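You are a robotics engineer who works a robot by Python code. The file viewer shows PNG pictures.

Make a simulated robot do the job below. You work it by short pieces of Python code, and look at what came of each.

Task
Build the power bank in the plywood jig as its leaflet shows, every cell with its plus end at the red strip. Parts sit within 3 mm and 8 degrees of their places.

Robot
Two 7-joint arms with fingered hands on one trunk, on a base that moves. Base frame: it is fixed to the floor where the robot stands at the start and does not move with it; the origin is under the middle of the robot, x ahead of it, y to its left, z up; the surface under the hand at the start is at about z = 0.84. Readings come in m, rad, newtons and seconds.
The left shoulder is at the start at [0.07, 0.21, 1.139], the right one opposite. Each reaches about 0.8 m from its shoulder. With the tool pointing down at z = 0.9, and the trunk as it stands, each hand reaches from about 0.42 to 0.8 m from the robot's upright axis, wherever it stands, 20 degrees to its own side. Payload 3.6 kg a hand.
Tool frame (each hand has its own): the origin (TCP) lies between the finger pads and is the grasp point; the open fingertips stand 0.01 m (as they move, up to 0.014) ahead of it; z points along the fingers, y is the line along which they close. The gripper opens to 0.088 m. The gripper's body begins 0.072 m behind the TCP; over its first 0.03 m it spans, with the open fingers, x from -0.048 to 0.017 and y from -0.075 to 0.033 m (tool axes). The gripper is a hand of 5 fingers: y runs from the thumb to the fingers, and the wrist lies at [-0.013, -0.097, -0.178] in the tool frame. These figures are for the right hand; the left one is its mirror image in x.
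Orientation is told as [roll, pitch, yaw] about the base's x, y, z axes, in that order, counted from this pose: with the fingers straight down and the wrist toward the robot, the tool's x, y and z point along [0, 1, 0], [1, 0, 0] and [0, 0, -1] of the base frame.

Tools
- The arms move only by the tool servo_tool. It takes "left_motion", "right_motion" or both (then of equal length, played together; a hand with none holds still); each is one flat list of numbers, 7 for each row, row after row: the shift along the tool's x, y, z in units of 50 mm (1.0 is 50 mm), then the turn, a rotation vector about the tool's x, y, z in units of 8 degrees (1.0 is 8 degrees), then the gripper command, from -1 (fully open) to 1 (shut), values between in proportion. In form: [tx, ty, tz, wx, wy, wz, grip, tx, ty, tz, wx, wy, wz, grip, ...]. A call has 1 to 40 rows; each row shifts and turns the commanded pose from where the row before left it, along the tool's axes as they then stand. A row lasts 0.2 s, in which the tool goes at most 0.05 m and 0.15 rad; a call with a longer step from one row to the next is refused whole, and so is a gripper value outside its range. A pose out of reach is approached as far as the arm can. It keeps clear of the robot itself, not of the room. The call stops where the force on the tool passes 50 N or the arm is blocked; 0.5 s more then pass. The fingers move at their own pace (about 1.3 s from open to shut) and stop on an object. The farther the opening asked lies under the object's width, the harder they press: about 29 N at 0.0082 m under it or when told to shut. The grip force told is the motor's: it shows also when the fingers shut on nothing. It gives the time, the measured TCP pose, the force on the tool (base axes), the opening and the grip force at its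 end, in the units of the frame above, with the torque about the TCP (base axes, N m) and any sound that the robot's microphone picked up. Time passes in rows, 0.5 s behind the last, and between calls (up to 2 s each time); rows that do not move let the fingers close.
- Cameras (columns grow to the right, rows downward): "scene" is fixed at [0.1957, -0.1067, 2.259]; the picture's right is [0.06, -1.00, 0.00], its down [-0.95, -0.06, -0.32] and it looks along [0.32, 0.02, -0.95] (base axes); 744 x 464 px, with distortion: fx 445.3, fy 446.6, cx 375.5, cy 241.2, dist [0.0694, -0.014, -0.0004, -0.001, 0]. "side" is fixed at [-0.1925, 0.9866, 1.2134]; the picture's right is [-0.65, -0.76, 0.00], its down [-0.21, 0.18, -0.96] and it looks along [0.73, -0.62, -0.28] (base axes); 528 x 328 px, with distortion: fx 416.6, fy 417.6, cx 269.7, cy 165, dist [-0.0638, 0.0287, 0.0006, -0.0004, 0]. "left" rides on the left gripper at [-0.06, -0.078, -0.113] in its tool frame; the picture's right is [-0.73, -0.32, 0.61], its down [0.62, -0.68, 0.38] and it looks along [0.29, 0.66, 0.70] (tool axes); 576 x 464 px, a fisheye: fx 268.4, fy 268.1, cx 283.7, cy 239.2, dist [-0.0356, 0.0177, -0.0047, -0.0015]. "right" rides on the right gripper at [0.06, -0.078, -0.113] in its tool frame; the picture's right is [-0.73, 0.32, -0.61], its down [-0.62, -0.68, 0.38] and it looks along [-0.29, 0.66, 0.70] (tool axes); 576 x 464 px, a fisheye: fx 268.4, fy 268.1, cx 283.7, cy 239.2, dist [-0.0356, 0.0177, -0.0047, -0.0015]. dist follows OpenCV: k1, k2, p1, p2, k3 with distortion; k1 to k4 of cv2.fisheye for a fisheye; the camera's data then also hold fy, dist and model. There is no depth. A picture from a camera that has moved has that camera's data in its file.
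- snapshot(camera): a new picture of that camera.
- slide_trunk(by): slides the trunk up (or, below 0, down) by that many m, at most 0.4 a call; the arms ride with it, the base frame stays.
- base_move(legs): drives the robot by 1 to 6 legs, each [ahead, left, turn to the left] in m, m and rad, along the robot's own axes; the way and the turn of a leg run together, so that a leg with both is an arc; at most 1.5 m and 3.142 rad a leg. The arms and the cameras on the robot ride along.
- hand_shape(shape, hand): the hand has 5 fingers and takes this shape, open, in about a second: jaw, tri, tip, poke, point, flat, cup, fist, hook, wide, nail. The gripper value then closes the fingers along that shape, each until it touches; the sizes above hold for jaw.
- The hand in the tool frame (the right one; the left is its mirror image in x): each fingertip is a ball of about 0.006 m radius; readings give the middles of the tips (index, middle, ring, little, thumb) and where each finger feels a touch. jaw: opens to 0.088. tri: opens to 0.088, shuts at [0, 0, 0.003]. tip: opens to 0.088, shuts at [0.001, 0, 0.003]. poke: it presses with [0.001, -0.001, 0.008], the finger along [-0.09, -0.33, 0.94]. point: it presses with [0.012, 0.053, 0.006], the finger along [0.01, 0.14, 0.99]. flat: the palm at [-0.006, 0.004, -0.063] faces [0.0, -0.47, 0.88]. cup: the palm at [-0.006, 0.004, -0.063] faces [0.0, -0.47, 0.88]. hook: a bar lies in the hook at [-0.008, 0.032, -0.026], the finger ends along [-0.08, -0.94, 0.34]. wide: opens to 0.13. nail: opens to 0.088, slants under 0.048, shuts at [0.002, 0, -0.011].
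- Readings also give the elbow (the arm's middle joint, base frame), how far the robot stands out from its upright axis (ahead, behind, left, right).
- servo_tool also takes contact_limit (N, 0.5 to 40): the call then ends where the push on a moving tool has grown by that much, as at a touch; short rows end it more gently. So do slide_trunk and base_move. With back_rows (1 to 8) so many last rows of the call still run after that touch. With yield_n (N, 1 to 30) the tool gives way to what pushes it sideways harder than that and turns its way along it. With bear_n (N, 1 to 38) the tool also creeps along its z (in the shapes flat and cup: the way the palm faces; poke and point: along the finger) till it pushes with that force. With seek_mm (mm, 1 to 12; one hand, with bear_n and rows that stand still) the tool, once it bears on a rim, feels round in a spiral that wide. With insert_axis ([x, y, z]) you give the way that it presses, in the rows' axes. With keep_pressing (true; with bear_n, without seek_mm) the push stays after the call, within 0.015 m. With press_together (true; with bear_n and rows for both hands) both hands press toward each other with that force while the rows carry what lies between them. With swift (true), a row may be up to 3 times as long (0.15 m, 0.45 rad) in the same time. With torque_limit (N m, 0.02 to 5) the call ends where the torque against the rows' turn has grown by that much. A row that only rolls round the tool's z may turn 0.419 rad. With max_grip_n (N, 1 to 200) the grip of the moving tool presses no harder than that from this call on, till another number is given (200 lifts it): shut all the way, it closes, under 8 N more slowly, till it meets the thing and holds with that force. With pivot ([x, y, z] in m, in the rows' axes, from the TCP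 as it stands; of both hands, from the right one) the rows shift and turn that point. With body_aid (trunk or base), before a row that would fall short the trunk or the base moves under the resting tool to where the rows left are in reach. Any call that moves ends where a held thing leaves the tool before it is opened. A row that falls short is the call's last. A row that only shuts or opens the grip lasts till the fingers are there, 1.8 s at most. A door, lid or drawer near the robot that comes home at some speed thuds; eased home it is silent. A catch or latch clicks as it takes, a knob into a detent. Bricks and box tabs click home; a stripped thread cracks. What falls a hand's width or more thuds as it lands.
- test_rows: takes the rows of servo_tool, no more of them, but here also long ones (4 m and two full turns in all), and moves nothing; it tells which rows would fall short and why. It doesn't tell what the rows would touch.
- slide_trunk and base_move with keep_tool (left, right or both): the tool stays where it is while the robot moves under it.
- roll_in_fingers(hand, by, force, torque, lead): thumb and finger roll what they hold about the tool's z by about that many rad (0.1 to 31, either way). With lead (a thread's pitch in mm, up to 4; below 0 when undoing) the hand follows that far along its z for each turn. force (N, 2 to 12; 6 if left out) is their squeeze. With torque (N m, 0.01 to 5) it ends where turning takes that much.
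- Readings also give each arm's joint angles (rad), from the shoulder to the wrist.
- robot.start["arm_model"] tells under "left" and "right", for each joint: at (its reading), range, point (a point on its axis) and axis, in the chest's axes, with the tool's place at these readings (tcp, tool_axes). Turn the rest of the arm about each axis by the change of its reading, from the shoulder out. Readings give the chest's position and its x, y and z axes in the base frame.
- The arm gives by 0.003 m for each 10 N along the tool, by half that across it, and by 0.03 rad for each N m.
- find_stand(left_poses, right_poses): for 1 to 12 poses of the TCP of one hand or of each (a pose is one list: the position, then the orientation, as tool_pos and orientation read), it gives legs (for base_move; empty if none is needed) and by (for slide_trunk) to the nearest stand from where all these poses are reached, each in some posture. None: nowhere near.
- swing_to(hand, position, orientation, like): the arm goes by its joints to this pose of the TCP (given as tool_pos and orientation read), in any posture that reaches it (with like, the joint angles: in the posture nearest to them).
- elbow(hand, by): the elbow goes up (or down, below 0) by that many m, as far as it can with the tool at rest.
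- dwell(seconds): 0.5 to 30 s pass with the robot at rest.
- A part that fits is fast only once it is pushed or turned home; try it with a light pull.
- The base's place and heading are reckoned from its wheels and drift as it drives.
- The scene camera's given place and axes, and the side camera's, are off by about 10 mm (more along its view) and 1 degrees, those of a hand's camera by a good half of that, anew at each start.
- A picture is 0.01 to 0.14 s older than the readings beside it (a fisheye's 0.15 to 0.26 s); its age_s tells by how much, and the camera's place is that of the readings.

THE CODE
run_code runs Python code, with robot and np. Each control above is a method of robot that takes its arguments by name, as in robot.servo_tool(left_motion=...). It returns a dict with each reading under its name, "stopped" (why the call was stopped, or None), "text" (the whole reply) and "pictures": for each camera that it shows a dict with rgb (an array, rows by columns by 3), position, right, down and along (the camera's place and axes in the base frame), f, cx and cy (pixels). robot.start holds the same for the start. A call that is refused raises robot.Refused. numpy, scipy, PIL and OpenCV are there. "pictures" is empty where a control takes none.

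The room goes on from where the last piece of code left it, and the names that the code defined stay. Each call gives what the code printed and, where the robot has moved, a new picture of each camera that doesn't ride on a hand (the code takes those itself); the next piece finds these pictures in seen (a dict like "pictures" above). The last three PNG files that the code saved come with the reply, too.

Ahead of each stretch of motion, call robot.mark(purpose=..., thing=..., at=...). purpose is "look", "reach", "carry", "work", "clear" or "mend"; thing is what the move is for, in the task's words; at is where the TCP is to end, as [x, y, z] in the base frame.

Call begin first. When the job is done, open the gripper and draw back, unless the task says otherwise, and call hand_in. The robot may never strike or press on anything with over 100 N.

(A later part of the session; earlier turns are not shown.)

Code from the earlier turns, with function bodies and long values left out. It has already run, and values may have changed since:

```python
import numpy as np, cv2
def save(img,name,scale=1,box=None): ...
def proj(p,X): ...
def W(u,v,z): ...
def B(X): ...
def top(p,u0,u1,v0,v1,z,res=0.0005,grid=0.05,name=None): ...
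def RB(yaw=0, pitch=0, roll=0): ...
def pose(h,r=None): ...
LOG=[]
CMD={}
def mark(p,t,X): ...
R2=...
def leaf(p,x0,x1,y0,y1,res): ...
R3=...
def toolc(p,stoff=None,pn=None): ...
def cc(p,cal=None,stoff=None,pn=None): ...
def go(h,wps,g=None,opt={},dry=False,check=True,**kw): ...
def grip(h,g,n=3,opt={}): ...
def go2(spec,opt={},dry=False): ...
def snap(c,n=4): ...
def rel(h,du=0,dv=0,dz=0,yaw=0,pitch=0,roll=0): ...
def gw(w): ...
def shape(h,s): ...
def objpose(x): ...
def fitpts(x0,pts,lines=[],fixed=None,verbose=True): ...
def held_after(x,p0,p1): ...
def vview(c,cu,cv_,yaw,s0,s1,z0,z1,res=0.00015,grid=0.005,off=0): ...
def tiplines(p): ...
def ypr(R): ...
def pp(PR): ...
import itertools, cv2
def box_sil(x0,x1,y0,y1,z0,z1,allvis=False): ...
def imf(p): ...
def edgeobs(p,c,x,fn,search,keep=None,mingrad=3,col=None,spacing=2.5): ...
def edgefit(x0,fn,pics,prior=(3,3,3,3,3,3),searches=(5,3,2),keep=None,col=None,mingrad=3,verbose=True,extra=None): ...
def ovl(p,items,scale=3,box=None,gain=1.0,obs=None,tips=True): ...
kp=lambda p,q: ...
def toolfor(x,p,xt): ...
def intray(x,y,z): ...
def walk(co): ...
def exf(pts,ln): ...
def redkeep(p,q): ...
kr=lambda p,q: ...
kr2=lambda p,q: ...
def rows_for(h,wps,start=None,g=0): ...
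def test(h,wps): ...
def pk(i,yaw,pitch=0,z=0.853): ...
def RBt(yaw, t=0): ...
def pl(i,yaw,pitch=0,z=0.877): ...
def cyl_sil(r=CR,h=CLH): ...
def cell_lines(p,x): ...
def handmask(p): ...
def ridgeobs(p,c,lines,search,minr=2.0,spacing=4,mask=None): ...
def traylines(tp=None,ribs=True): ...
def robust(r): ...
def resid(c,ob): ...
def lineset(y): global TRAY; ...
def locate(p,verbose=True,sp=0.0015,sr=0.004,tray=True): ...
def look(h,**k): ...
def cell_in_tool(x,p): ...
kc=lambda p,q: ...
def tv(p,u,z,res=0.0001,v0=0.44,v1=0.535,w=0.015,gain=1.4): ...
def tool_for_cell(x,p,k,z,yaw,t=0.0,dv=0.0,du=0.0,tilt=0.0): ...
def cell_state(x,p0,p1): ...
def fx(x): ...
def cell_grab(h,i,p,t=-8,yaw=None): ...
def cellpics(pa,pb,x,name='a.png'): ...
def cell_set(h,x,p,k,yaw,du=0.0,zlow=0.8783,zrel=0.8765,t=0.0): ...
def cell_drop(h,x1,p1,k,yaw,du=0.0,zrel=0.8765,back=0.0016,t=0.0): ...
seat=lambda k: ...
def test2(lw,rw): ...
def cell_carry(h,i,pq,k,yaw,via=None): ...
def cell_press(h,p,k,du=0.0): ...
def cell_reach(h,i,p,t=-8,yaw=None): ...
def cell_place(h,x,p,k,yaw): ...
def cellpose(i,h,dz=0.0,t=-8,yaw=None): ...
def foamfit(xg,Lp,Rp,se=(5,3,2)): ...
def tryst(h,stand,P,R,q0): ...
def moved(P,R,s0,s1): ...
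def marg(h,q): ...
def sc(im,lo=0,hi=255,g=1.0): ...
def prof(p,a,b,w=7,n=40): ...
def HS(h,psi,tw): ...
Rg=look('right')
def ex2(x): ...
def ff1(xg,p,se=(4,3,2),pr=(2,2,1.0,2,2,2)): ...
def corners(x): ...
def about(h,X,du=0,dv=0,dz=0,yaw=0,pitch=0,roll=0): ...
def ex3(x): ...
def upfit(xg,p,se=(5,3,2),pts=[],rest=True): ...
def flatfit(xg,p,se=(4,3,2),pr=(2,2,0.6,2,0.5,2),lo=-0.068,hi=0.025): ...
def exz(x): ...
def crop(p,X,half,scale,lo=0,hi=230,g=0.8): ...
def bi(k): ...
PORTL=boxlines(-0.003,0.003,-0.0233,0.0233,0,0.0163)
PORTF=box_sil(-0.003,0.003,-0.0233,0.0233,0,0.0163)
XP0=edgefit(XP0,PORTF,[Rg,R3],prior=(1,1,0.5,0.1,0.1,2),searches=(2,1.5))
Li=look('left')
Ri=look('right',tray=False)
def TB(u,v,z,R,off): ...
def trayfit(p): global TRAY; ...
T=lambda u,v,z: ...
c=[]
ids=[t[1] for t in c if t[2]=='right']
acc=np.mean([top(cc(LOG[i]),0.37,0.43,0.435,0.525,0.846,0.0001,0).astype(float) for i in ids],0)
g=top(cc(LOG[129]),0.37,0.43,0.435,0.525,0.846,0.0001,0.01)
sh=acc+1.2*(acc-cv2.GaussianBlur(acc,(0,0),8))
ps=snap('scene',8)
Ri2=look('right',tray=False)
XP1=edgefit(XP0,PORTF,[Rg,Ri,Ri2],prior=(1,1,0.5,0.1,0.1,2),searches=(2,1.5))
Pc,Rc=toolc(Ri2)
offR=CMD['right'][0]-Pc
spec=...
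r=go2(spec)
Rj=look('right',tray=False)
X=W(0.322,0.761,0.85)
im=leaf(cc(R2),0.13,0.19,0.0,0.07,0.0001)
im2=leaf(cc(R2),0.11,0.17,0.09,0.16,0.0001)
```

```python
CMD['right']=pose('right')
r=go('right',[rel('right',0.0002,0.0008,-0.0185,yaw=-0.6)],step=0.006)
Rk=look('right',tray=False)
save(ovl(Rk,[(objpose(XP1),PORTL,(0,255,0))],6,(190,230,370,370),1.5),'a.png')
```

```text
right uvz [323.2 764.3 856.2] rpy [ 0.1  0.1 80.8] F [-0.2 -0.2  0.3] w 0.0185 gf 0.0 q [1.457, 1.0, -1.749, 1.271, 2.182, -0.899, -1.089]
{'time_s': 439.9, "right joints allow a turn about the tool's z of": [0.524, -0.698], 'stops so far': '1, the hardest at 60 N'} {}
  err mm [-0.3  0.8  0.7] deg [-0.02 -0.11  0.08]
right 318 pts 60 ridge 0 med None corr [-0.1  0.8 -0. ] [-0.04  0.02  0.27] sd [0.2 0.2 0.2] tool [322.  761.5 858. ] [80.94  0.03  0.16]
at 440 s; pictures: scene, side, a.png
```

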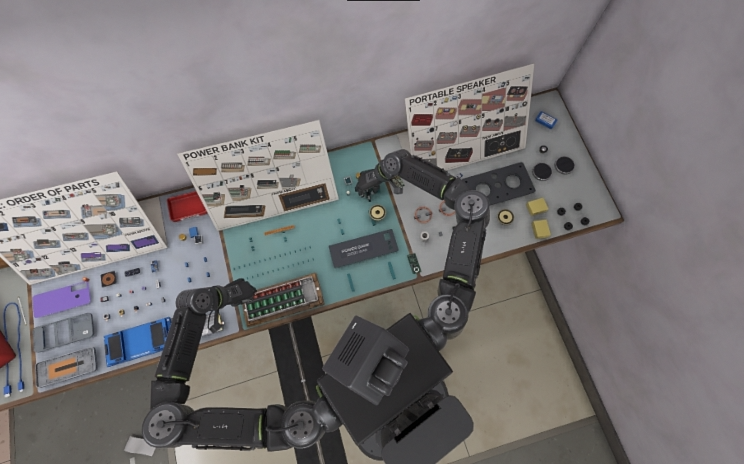

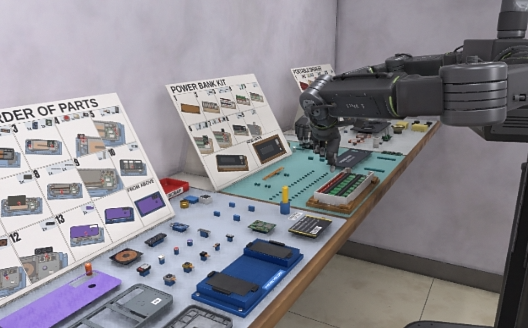

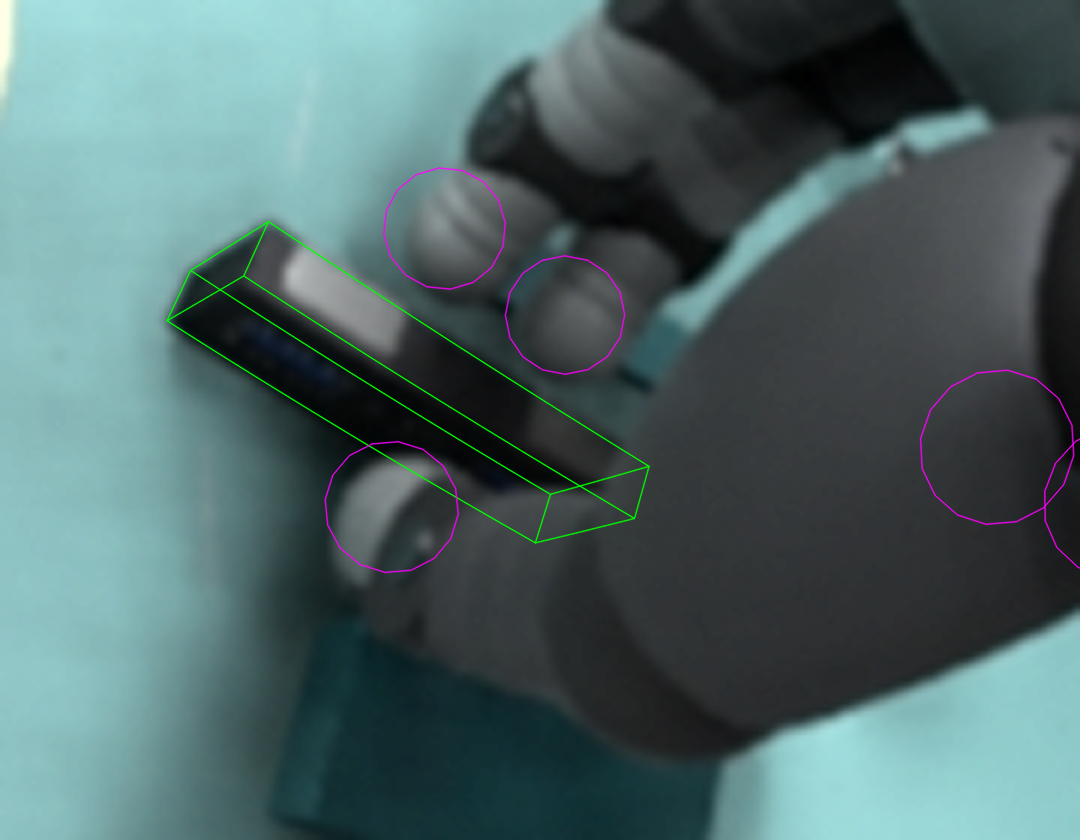

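```python
r=grip('right',1,1,dict(max_grip_n=6))
Rl=look('right',tray=False)
XP2=edgefit(XP1,PORTF,[Rl],prior=(2,1,0.3,3,3,5),searches=(4,3,2))
save(ovl(Rl,[(objpose(XP2),PORTL,(0,255,0))],6,(190,230,370,370),1.5),'a.png')
```

```text
right uvz [323.2 764.1 856.1] rpy [ 0.1  0.1 80.8] F [ 0.4  0.6 -0.5] w 0.0033 gf 6.2 q [1.457, 1.002, -1.749, 1.272, 2.182, -0.899, -1.089]
{'time_s': 441.6, "right joints allow a turn about the tool's z of": [0.524, -0.698], 'stops so far': '1, the hardest at 60 N'} {'left_mean force': [-0.04, 0.23, 0.01], 'right_mean force': [0.02, 0.01, 0.21], 'right_touch': [[0.0068, 0.0022, 0.0029], [-0.0079, 0.0026, 0.0026], None, None, [-0.0009, -0.005, 0.0024]]}
  tips [[0.0072, 0.0064, 0.0035], [-0.0072, 0.0073, 0.0035], [-0.0211, -0.0058, -0.0509], [-0.0302, -0.0077, -0.0558], [0.0004, -0.0087, 0.0021]]
right 319 pts 59 ridge 0 med None corr [-0.   0.3 -0.4] [-0.05  0.01  0.29] sd [0.2 0.2 0.2] tool [322.7 761.4 857.5] [80.98  0.05  0.15]
fit [325.17 760.88 841.43   0.7   -2.96  -4.4 ] sd [0.27 0.38 0.3  1.71 1.02 1.15] n [50] med 0.2
at 442 s; pictures: scene, side, a.png
```

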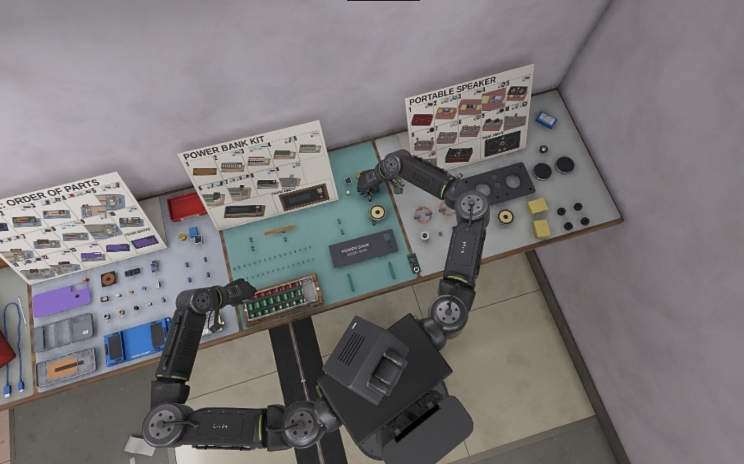

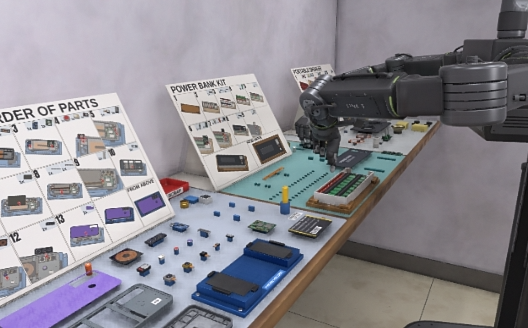

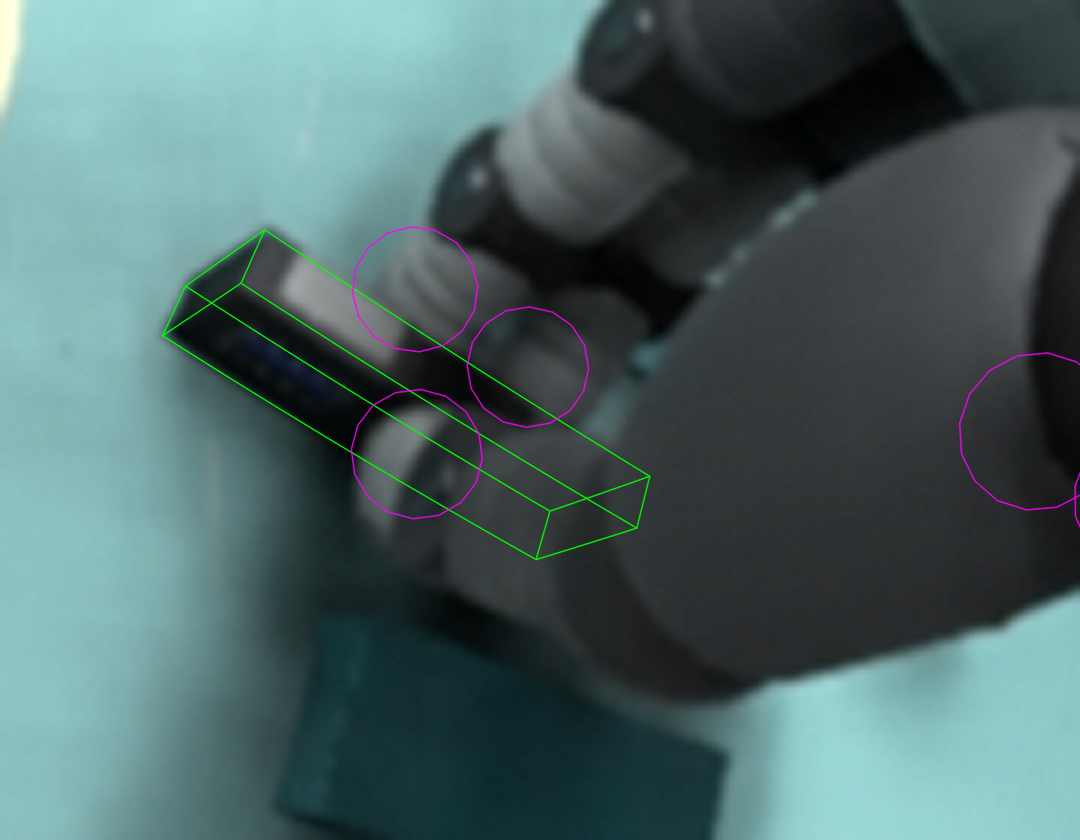

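```python
XPT=np.array([0.0651,0.4886,0.8570,0,0,0.576])
xt=XPT.copy(); xt[2]=0.880
Pt,Rt=toolfor(XP2,Rl,xt); print(pp((Pt,Rt)))
CMD['right']=pose('right'); P0,Rr=CMD['right']
mark('carry','port block',Pt+W(0,0,-0.023))
r=go('right',[(P0+W(0,0,0.045),Rr),(W(0.10,0.52,0.915),RB(85)),(Pt+W(0.001,0.003,0),RB(85.9))],step=0.03,blend=0.025,hold=1)
Rm1=look('right'); Lm1=look('left')
xg=held_after(XP2,Rl,Rm1); print(fx(xg))
XP3=edgefit(xg,PORTF,[Rm1,Lm1],prior=(2,2,1.5,3,4,3),searches=(4,3,2))
it=[(objpose(XP3),PORTL,(0,255,0)),(objpose(XPT),PORTL,(255,0,255))]
save(ovl(Rm1,it,5,(170,190,410,400),1.3),'a.png')
c_=np.ravel(proj(cc(Lm1),W(0.065,0.488,0.88))).astype(int)
save(ovl(Lm1,it,10,(c_[0]-55,c_[1]-50,c_[0]+55,c_[1]+50),1.3),'b.png')
```

```text
(array([ 63.4, 489.1, 896.2]), array([85.91, -2.84,  1.09]))
right uvz [ 64.7 492.7 896.8] rpy [ 0.  -0.1 85.6] F [-0.1  0.4 -0.4] w 0.0034 gf 6.0 q [1.637, 0.581, -1.883, 2.15, 1.093, -0.74, 0.613]
{'time_s': 446.1, "right joints allow a turn about the tool's z of": [2.618, -2.618], 'stops so far': '1, the hardest at 60 N'} {'right_touch': [[0.007, 0.0018, 0.003], [-0.0073, 0.0021, 0.0036], None, None, [0.0006, -0.0052, 0.0023]]}
  err mm [0.3 0.6 0.6] deg [ 0.    0.06 -0.3 ]
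right 320 pts 1 ridge 84 med 0.17 corr [-1.6 -0.8 -0.4] [-0.11 -0.08  0.02] sd [0.2 0.4 0.7] tool [ 62.  487.3 896.9] [85.47  0.18 -0.13]
left 321 pts 24 ridge 106 med 0.14 corr [-0.8 -1.1  0.9] [ 0.1  -0.04  0.29] sd [0.1 0.1 0.3] tool [-126.8  496.8  926.3] [-75.33   0.05  -0.13]
[ 64.6 487.1 880.8   1.   -3.1   0.1]
fit [ 65.22 486.44 881.46  -0.36  -4.85  -2.08] sd [0.2  0.23 0.21 0.83 1.03 0.66] n [47, 32] med 0.26
at 446 s; pictures: scene, side, a.png, b.png
```

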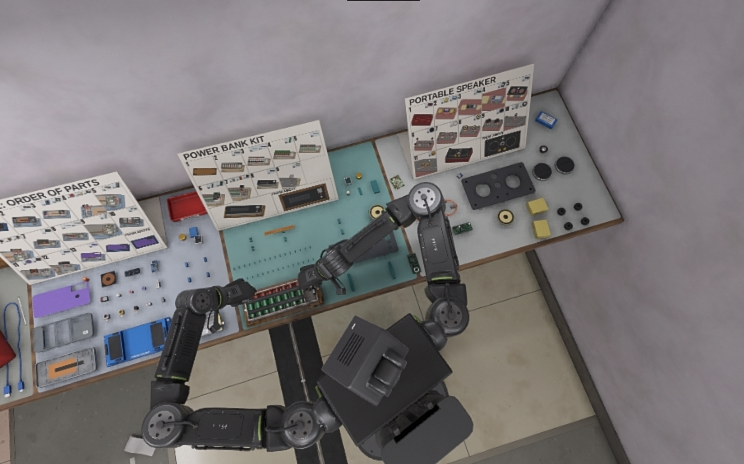

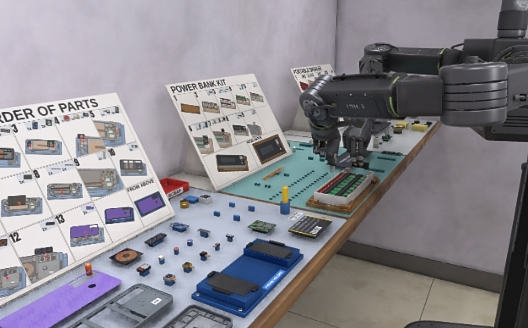

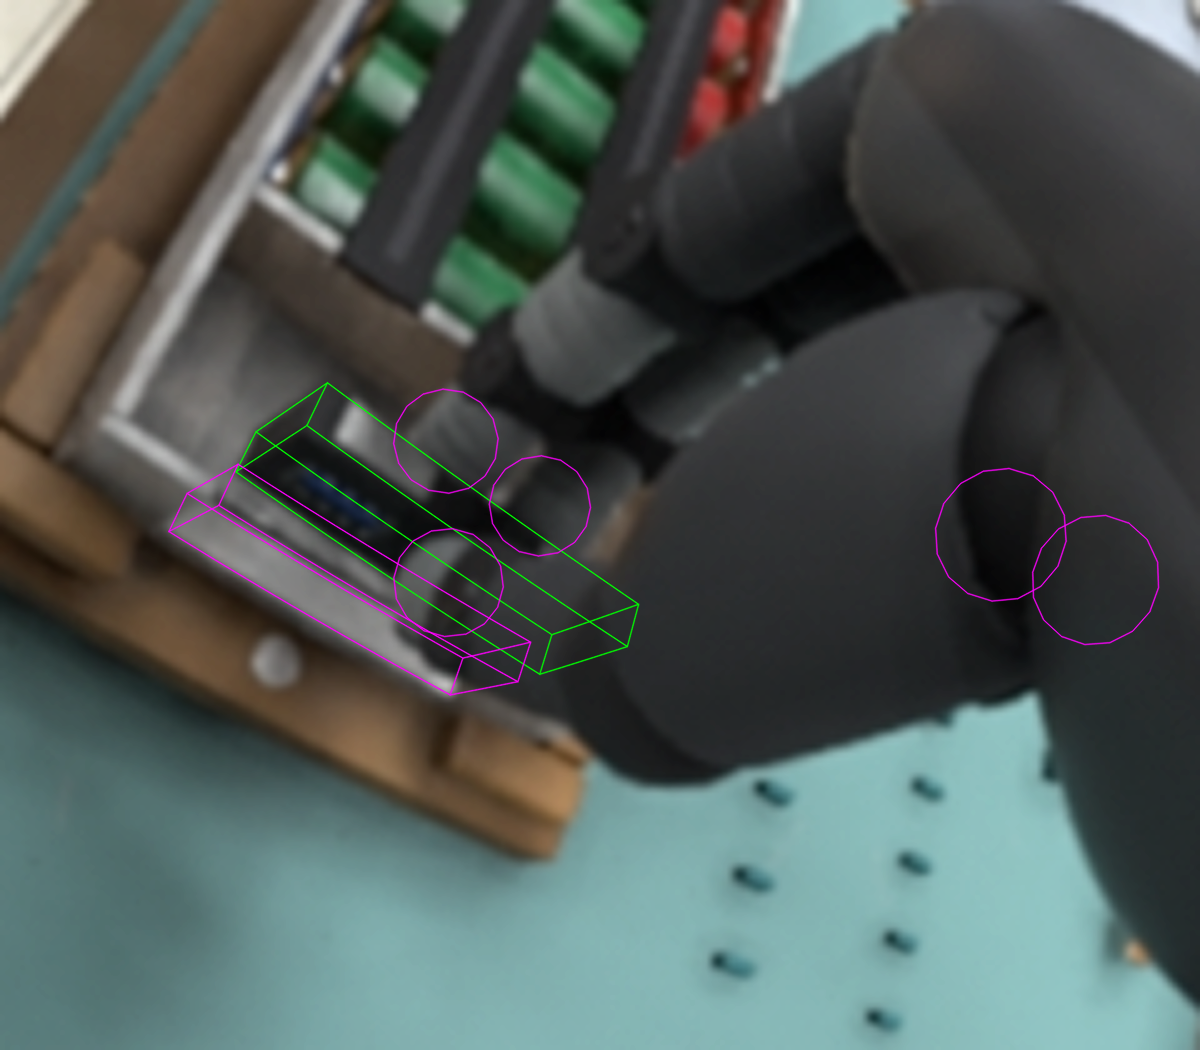

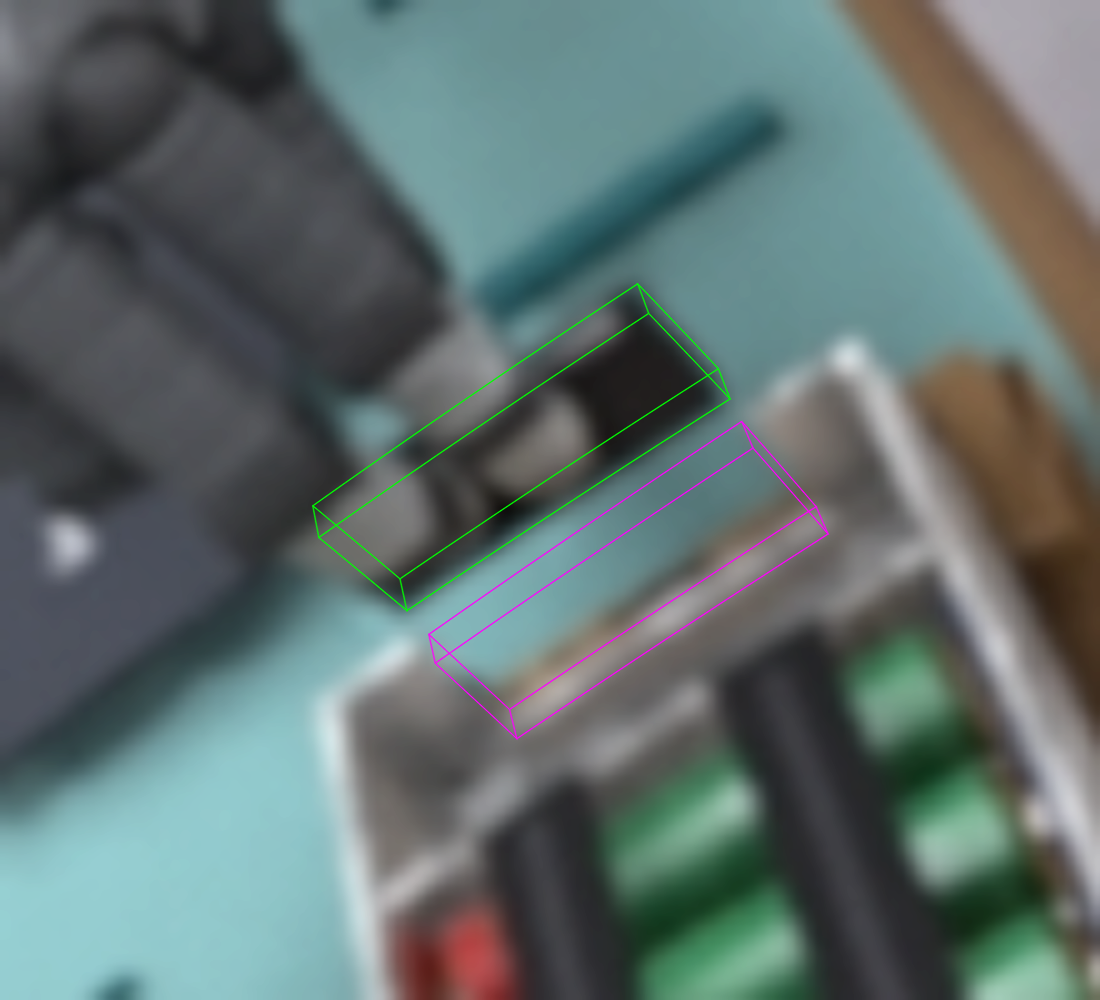

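```python
def goto_obj(h,x,p,xt,**kw):
    Pt,Rt=toolfor(x,p,xt); Pc,Rc=toolc(p); Pm,Rm=pose(h); CMD[h]=(Pm,Rm)
    tg=(Pm+Pt-Pc,Rt@Rc.T@Rm); print('to',pp(tg))
    return go(h,[tg],**kw)
xe=XP3.copy(); xe[3]=0; xe[4]=-4.2; xe[5]=-1.6
xt=XPT.copy(); xt[2]=0.8765
r=goto_obj('right',xe,Rm1,xt,nmin=3,hold=1)
Rn1=look('right'); Ln1=look('left')
xg=held_after(xe,Rm1,Rn1); print(fx(xg))
XP4=edgefit(xg,PORTF,[Rn1,Ln1],prior=(2,2,1.5,3,4,3),searches=(3,2))
it=[(objpose(XP4),PORTL,(0,255,0)),(objpose(XPT),PORTL,(255,0,255))]
save(ovl(Rn1,it,7,(180,230,350,370),1.5),'a.png')
save(ovl(Ln1,it,10,(c_[0]-55,c_[1]-50,c_[0]+55,c_[1]+50),1.3),'b.png')
```

```text
to (array([ 65.7, 494.7, 892. ]), array([87.76, -4.25,  0.21]))
right uvz [ 65.4 495.1 891.9] rpy [ 0.  -3.8 87.7] F [-0.4  0.1  0.5] w 0.0034 gf 5.9 q [1.602, 0.627, -1.888, 2.155, 1.054, -0.658, 0.56]
{'time_s': 447.1, "right joints allow a turn about the tool's z of": [2.793, -0.175], 'stops so far': '1, the hardest at 60 N'} {'right_touch': [[0.0068, 0.0019, 0.003], [-0.0071, 0.0022, 0.0028], None, None, [0.0012, -0.0053, 0.0018]]}
  err mm [-0.3  0.4 -0.1] deg [ 0.19 -0.48 -0.06]
right 322 pts 1 ridge 80 med 0.21 corr [-1.8 -1.4 -0.5] [-0.33 -0.21 -0.22] sd [0.2 0.4 0.7] tool [ 63.3 490.2 891.1] [87.29 -3.33 -0.06]
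left 323 pts 24 ridge 106 med 0.14 corr [-0.8 -1.2  0.8] [ 0.1  -0.05  0.29] sd [0.1 0.1 0.3] tool [-126.7  496.8  926.3] [-75.34   0.05  -0.12]
[ 65.6 489.5 875.5   0.1  -0.7   0.2]
fit [ 66.47 489.13 877.41   0.32   0.83  -0.88] sd [0.2  0.24 0.19 0.75 0.95 0.63] n [50, 35] med 0.25
at 447 s; pictures: scene, side, a.png, b.png
```

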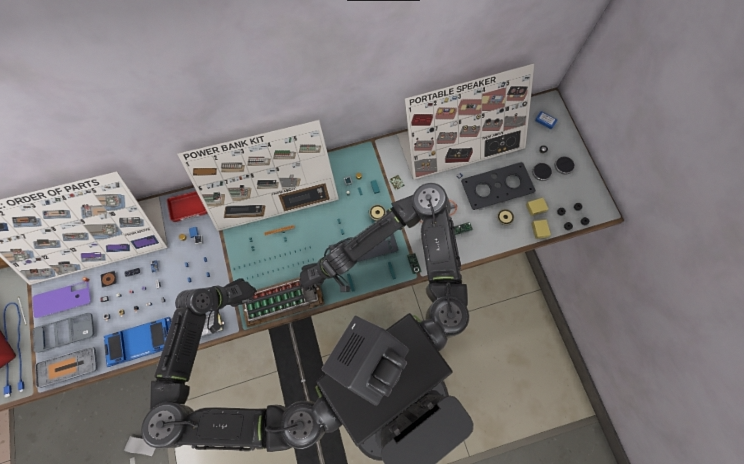

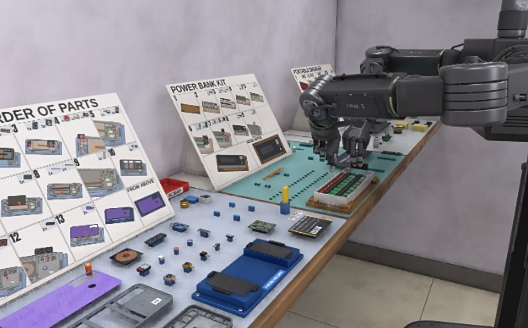

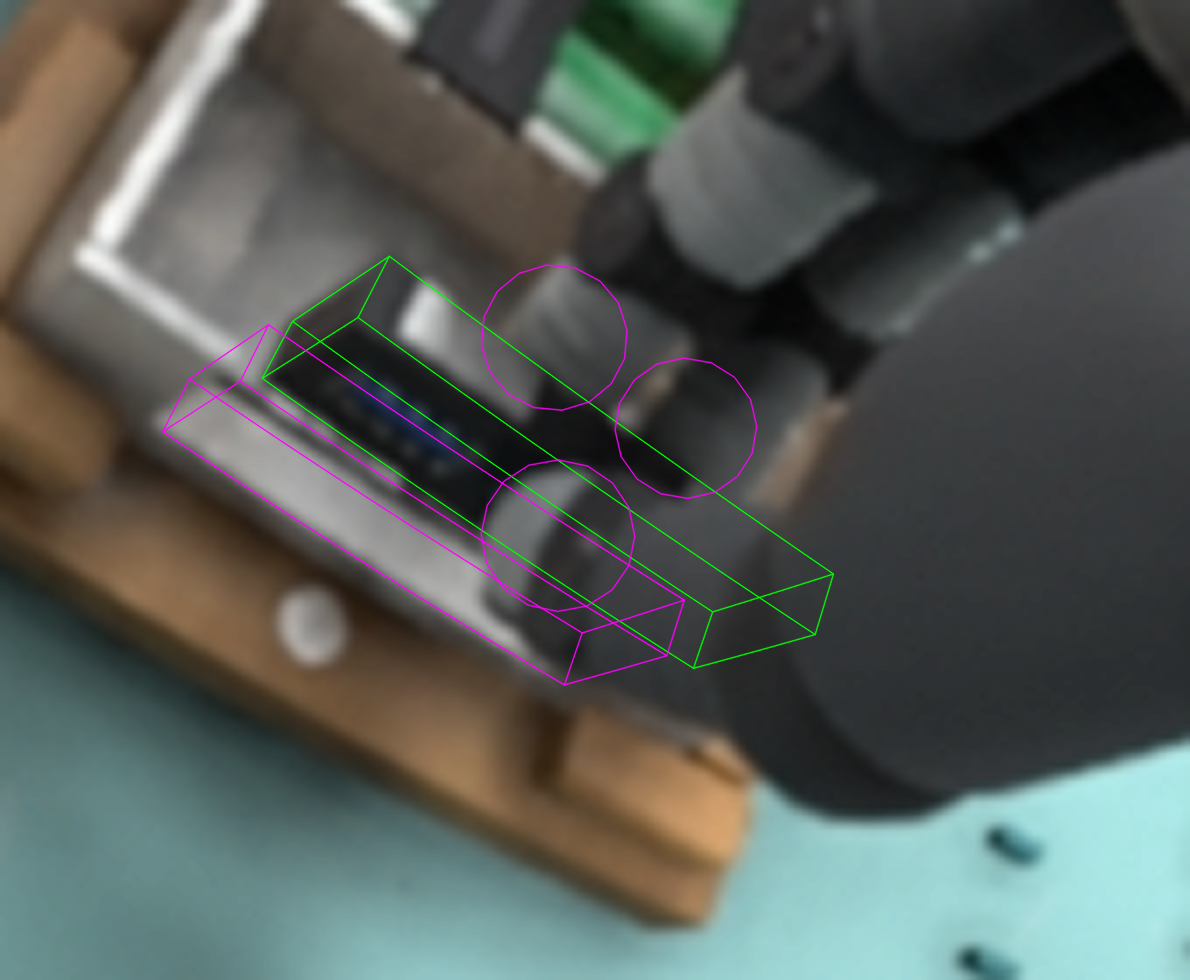

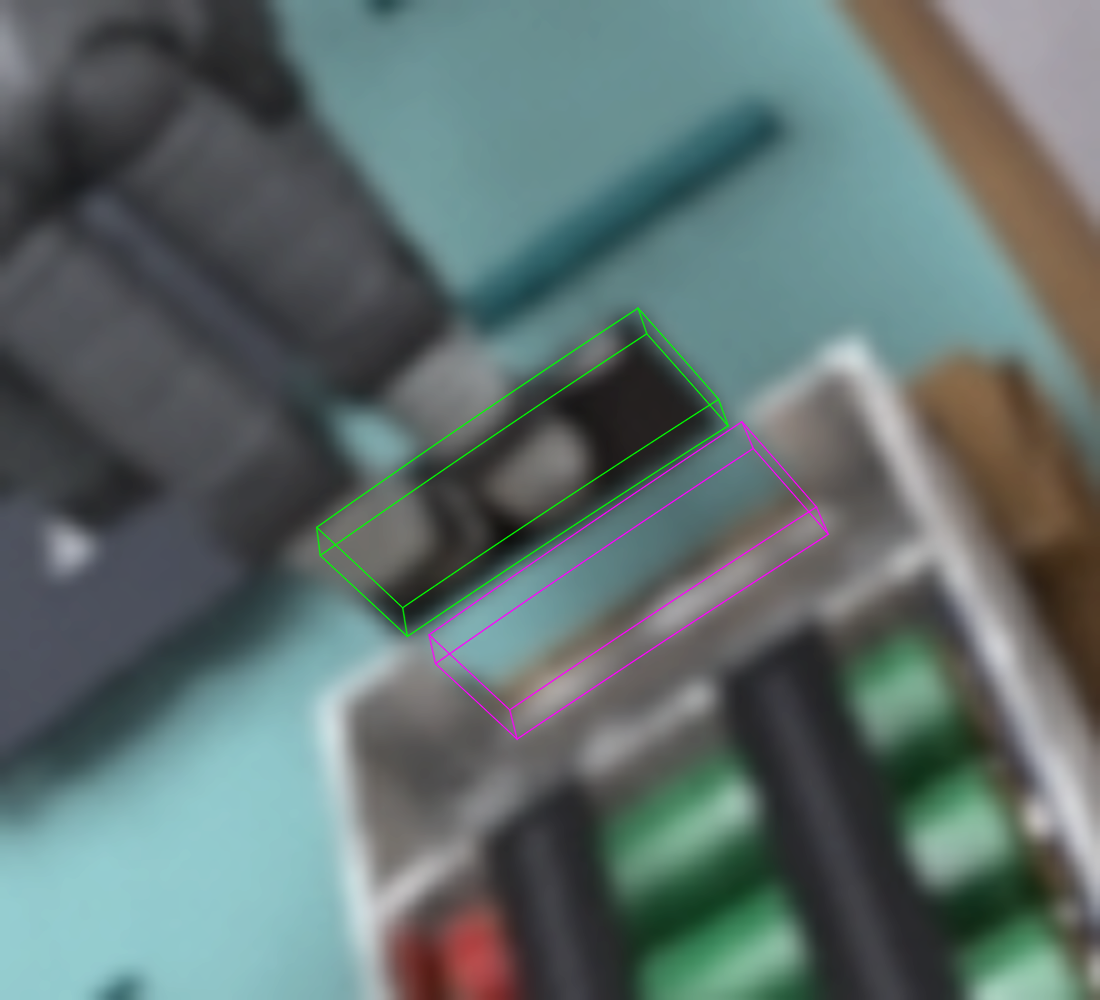

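```python
CMD['right']=pose('right')
r=go('right',[rel('right',-0.001,-0.0006,-0.0015,yaw=1.3),rel('right',-0.001,-0.0006,-0.014,yaw=1.3)],step=0.003,blend=0.0005,opt=dict(contact_limit=2),hold=1)
Ro1=look('right'); Lo1=look('left')
xg=held_after(XP4,Rn1,Ro1); print(fx(xg))
XP5=edgefit(xg,PORTF,[Ro1,Lo1],prior=(2,2,1.5,3,4,3),searches=(3,2))
it=[(objpose(XP5),PORTL,(0,255,0)),(objpose(XPT),PORTL,(255,0,255))]
save(ovl(Ro1,it,7,(180,230,350,370),1.5),'a.png')
save(ovl(Lo1,it,10,(c_[0]-55,c_[1]-50,c_[0]+55,c_[1]+50),1.3),'b.png')
```

```text
STOPPED stopped in row 5 (right hand): the force on the tool changed by as much as was asked; the commanded pose now lies on the row's line, as far along as the tool got
right uvz [ 64.5 494.7 885.9] rpy [ 0.  -4.1 89.3] F [ 0.6 -1.4  1.4] w 0.0022 gf 5.7 q [1.59, 0.623, -1.897, 2.14, 1.059, -0.634, 0.524]
{'time_s': 448.6, "right joints allow a turn about the tool's z of": [2.618, -0.175], 'stops so far': '1, the hardest at 60 N', 'stopped in row 5 (right hand)': "the force on the tool changed by as much as was asked; the commanded pose now lies on the row's line, as far along as the tool got"} {'right_touch': [[0.0083, 0.0032, 0.0044], [-0.0077, 0.0019, 0.0035], None, None, [0.0009, -0.0048, 0.0031]]}
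  err mm [0.1 0.2 8. ] deg [0.01 0.34 0.25]
right 324 pts 1 ridge 76 med 0.13 corr [-1.5 -0.6 -1.5] [-0.12 -0.1   0.04] sd [0.2 0.4 0.6] tool [ 62.4 489.5 884.9] [89.   -3.93 -0.01]
left 325 pts 24 ridge 105 med 0.16 corr [-1.  -1.2  1. ] [ 0.1  -0.05  0.29] sd [0.1 0.1 0.3] tool [-126.8  496.7  926.3] [-75.34   0.05  -0.13]
[ 65.4 488.5 871.2   0.3   1.4   0.8]
fit [ 65.51 490.36 870.82   3.65  -3.34   0.71] sd [0.29 0.35 0.44 1.82 1.09 1.33] n [47, 24] med 0.39
at 449 s; pictures: scene, side, a.png, b.png
```

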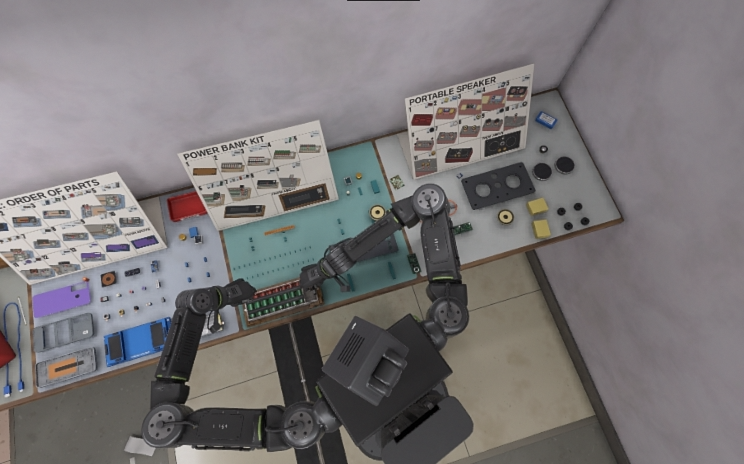

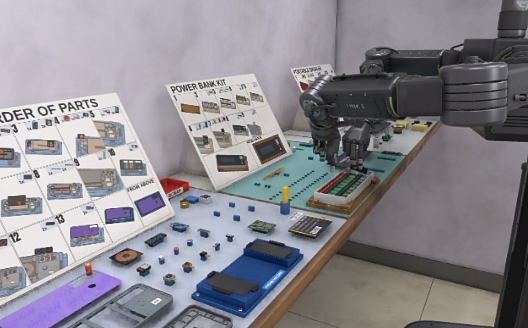

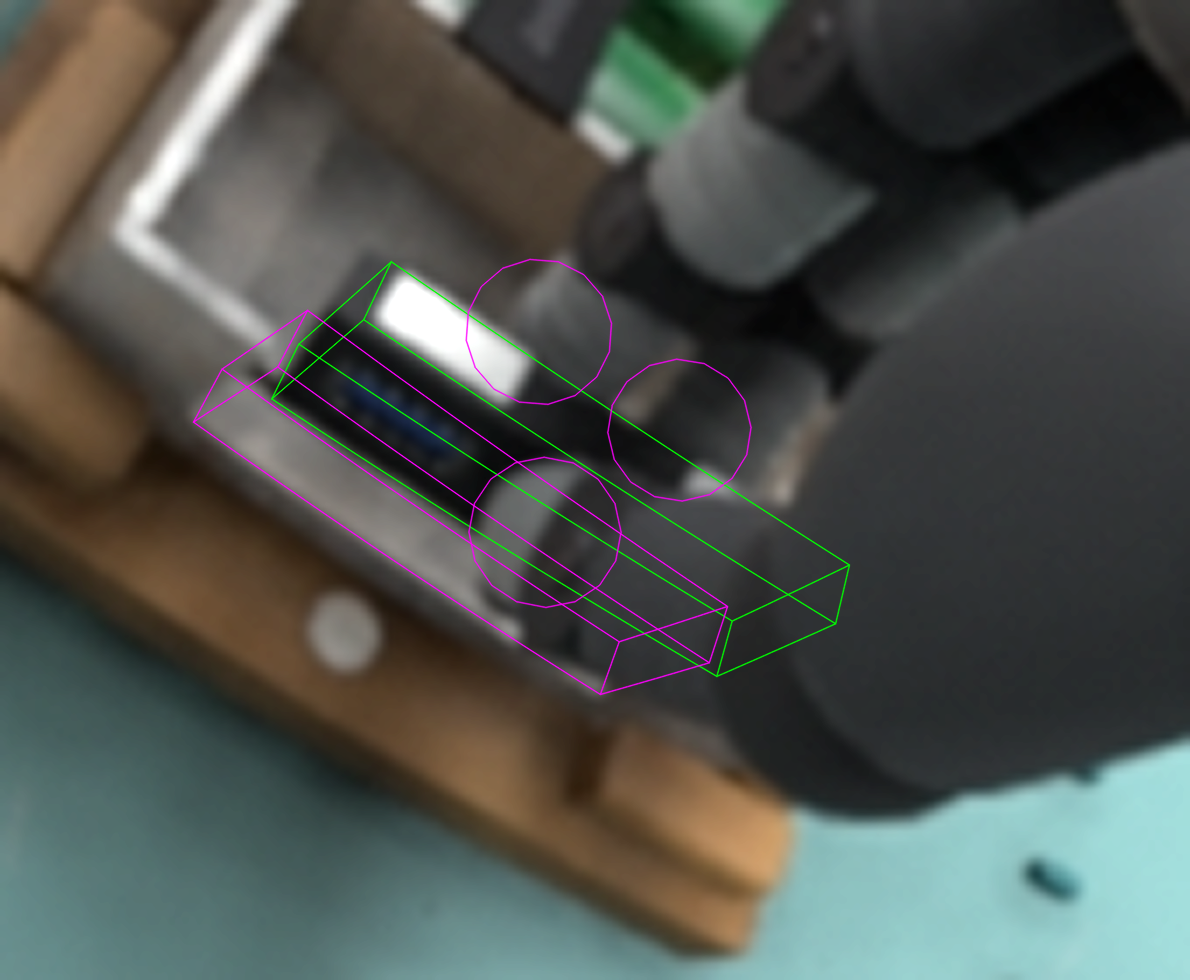

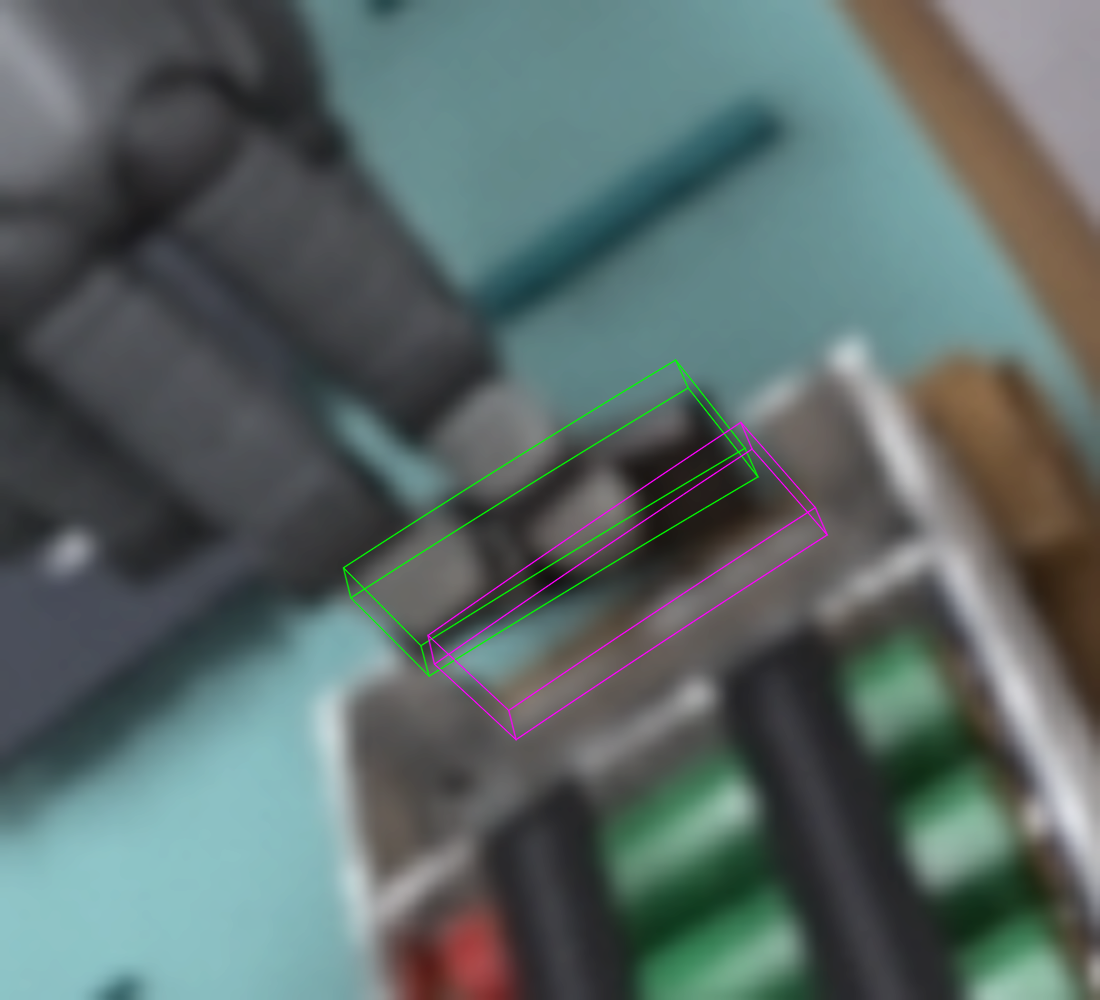

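```python
for rx in (7,11):
    xg=np.array([0.0655,0.4905,0.870,rx,0,0.7])
    XP5=edgefit(xg,PORTF,[Ro1,Lo1],prior=(2,2,1.5,4,4,3),searches=(3,2,2))
O,R=objpose(XP5)
for q in [(0,-0.0233,0),(0,0.0233,0),(0,-0.0233,0.0163),(0,0.0233,0.0163)]: print(np.round(B(O+R@np.array(q))*1000,1))
it=[(objpose(XP5),PORTL,(0,255,0))]
save(ovl(Ro1,it,7,(180,230,350,370),1.8),'a.png')
save(ovl(Lo1,it,10,(c_[0]-55,c_[1]-50,c_[0]+55,c_[1]+50),1.3),'b.png')
save(sc(top(cc(Li),0.055,0.08,0.455,0.52,0.8737,0.0001,0.005),20,220,0.9),'c.png')
```

```text
fit [ 65.09 490.94 870.02   9.91  -4.25  -3.36] sd [0.23 0.22 0.25 0.99 1.04 0.82] n [51, 31] med 0.31
fit [ 64.98 491.01 870.11  10.82  -3.7   -3.55] sd [0.21 0.22 0.24 0.94 0.99 0.76] n [52, 32] med 0.33
[ 63.8 468.1 865.7]
[ 66.1 513.9 874.5]
[ 62.6 465.2 881.7]
[ 64.9 510.9 890.4]
at 449 s; pictures: a.png, b.png, c.png
```

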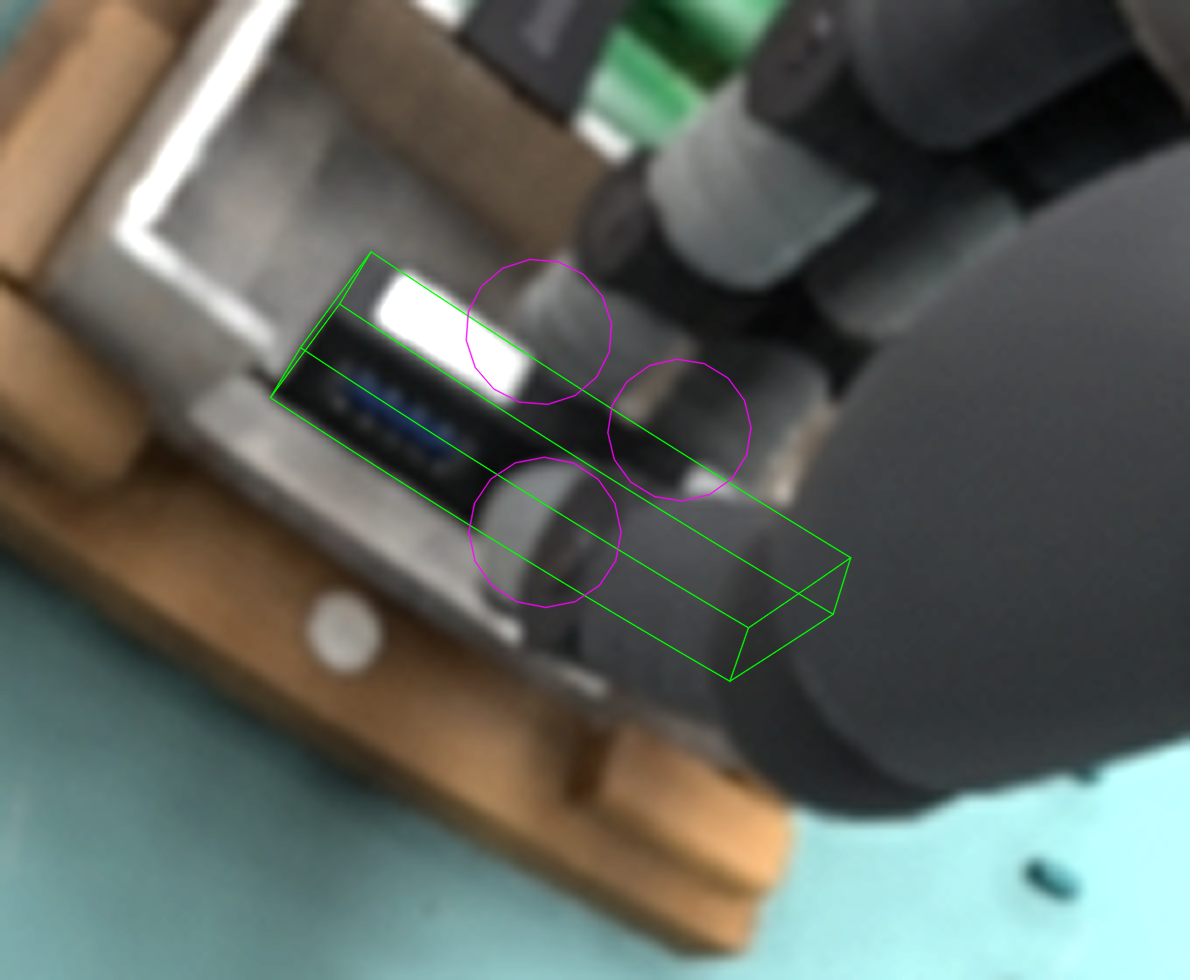

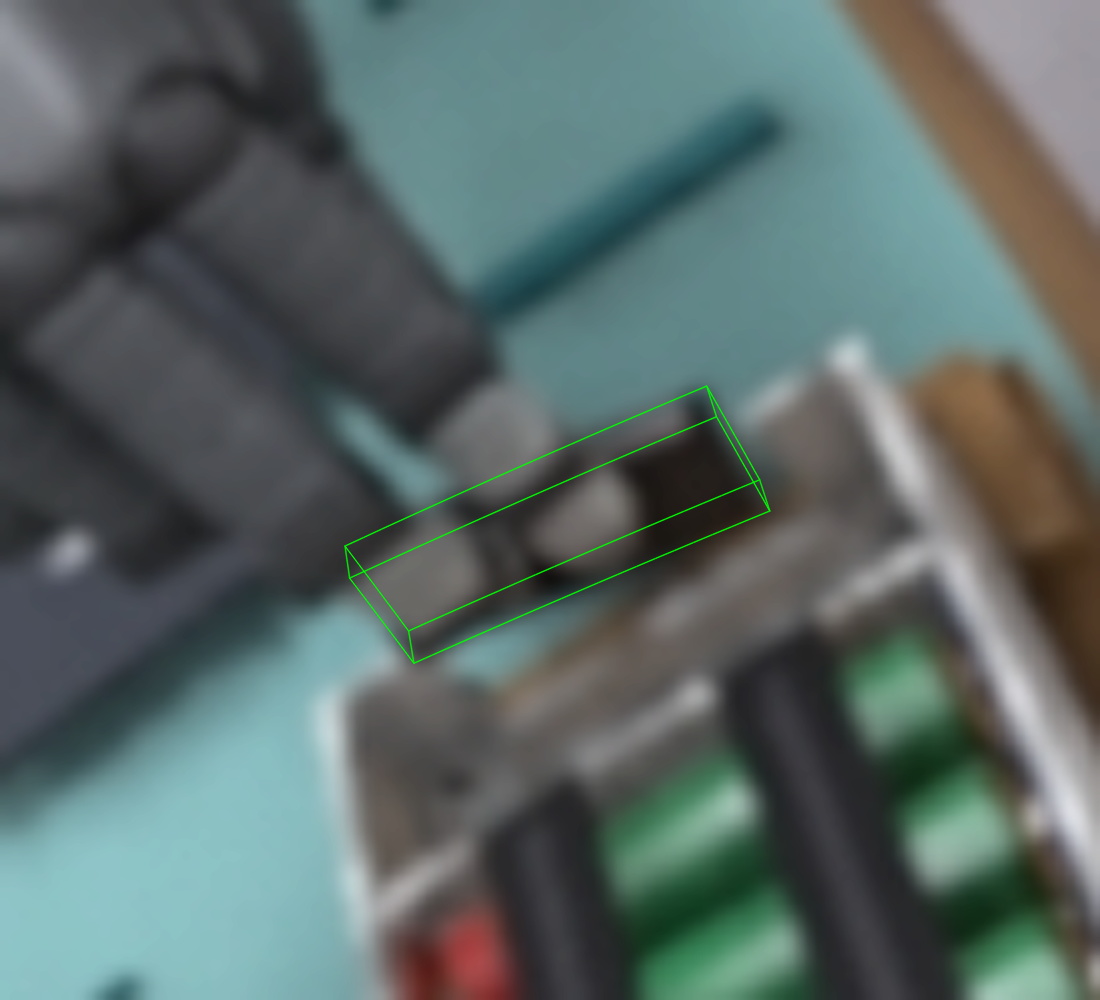

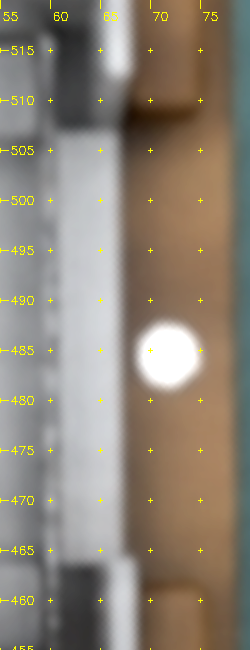

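```python
def obj_wps(h,x,p,xts):
    Pc,Rc=toolc(p); Pm,Rm=pose(h); CMD[h]=(Pm,Rm); out=[]
    for xt in xts:
        Pt,Rt=toolfor(x,p,np.array(xt)); out.append((Pm+Pt-Pc,Rt@Rc.T@Rm)); print('  ',pp(out[-1]))
    return out
xe=XP5.copy(); xe[4]=-2; xe[5]=-1.5
wps=obj_wps('right',xe,Ro1,[[0.0654,0.4905,0.8715,10,0,0.6],[0.0654,0.4882,0.8725,6,0,0.6]])
r=go('right',wps,step=0.0015,astep=0.03,blend=0.0005,hold=1)
Rp1=look('right'); Lp1=look('left')
xg=held_after(xe,Ro1,Rp1); print(fx(xg))
XP6=edgefit(xg,PORTF,[Rp1,Lp1],prior=(2,2,1.5,4,4,3),searches=(3,2,2))
def pcorn(x):
    O,R=objpose(x); print([np.round(B(O+R@np.array(q))*1000,1).tolist() for q in [(0,-0.0233,0),(0,0.0233,0),(0,-0.0233,0.0163),(0,0.0233,0.0163)]])
pcorn(XP6)
it=[(objpose(XP6),PORTL,(0,255,0))]
save(ovl(Rp1,it,7,(180,230,350,370),1.8),'a.png')
save(ovl(Lp1,it,10,(c_[0]-55,c_[1]-50,c_[0]+55,c_[1]+50),1.3),'b.png')
```

```text
(array([ 65.5, 494.3, 887.4]), array([91.28, -6.14,  0.8 ]))
   (array([ 65.5, 493. , 888.5]), array([90.85, -6.17,  4.82]))
right uvz [ 65.4 494.1 888.6] rpy [ 4.6 -6.3 90.9] F [-0.7 -0.4  0.8] w 0.0019 gf 6.4 q [1.607, 0.648, -1.923, 2.103, 1.25, -0.522, 0.358]
{'time_s': 450.3, "right joints allow a turn about the tool's z of": [3.142, 0.0], 'stops so far': '1, the hardest at 60 N'} {'right_touch': [[0.0075, 0.0019, 0.0041], [-0.007, 0.0021, 0.0032], None, None, [0.0012, -0.005, 0.0028]]}
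  err mm [-0.   1.1  0.1] deg [0.18 0.14 0.  ]
right 326 pts 1 ridge 70 med 0.14 corr [-0.9 -1.7 -1.7] [-0.09 -0.08  0.12] sd [0.2 0.4 0.7] tool [ 63.6 489.3 888.5] [90.67 -6.19  4.7 ]
left 327 pts 24 ridge 104 med 0.17 corr [-0.8 -1.3  0.9] [ 0.09 -0.03  0.28] sd [0.1 0.1 0.3] tool [-126.6  496.9  926.4] [-75.35   0.06  -0.14]
[ 65.6 489.7 873.5   6.1   0.2   0.7]
fit [ 66.47 489.66 873.12   4.82  -0.94   1.92] sd [0.26 0.22 0.22 0.83 1.23 0.72] n [47, 33] med 0.42
[[67.3, 466.5, 871.2], [65.7, 512.9, 875.1], [67.1, 465.1, 887.4], [65.4, 511.5, 891.3]]
at 450 s; pictures: scene, side, a.png, b.png
```

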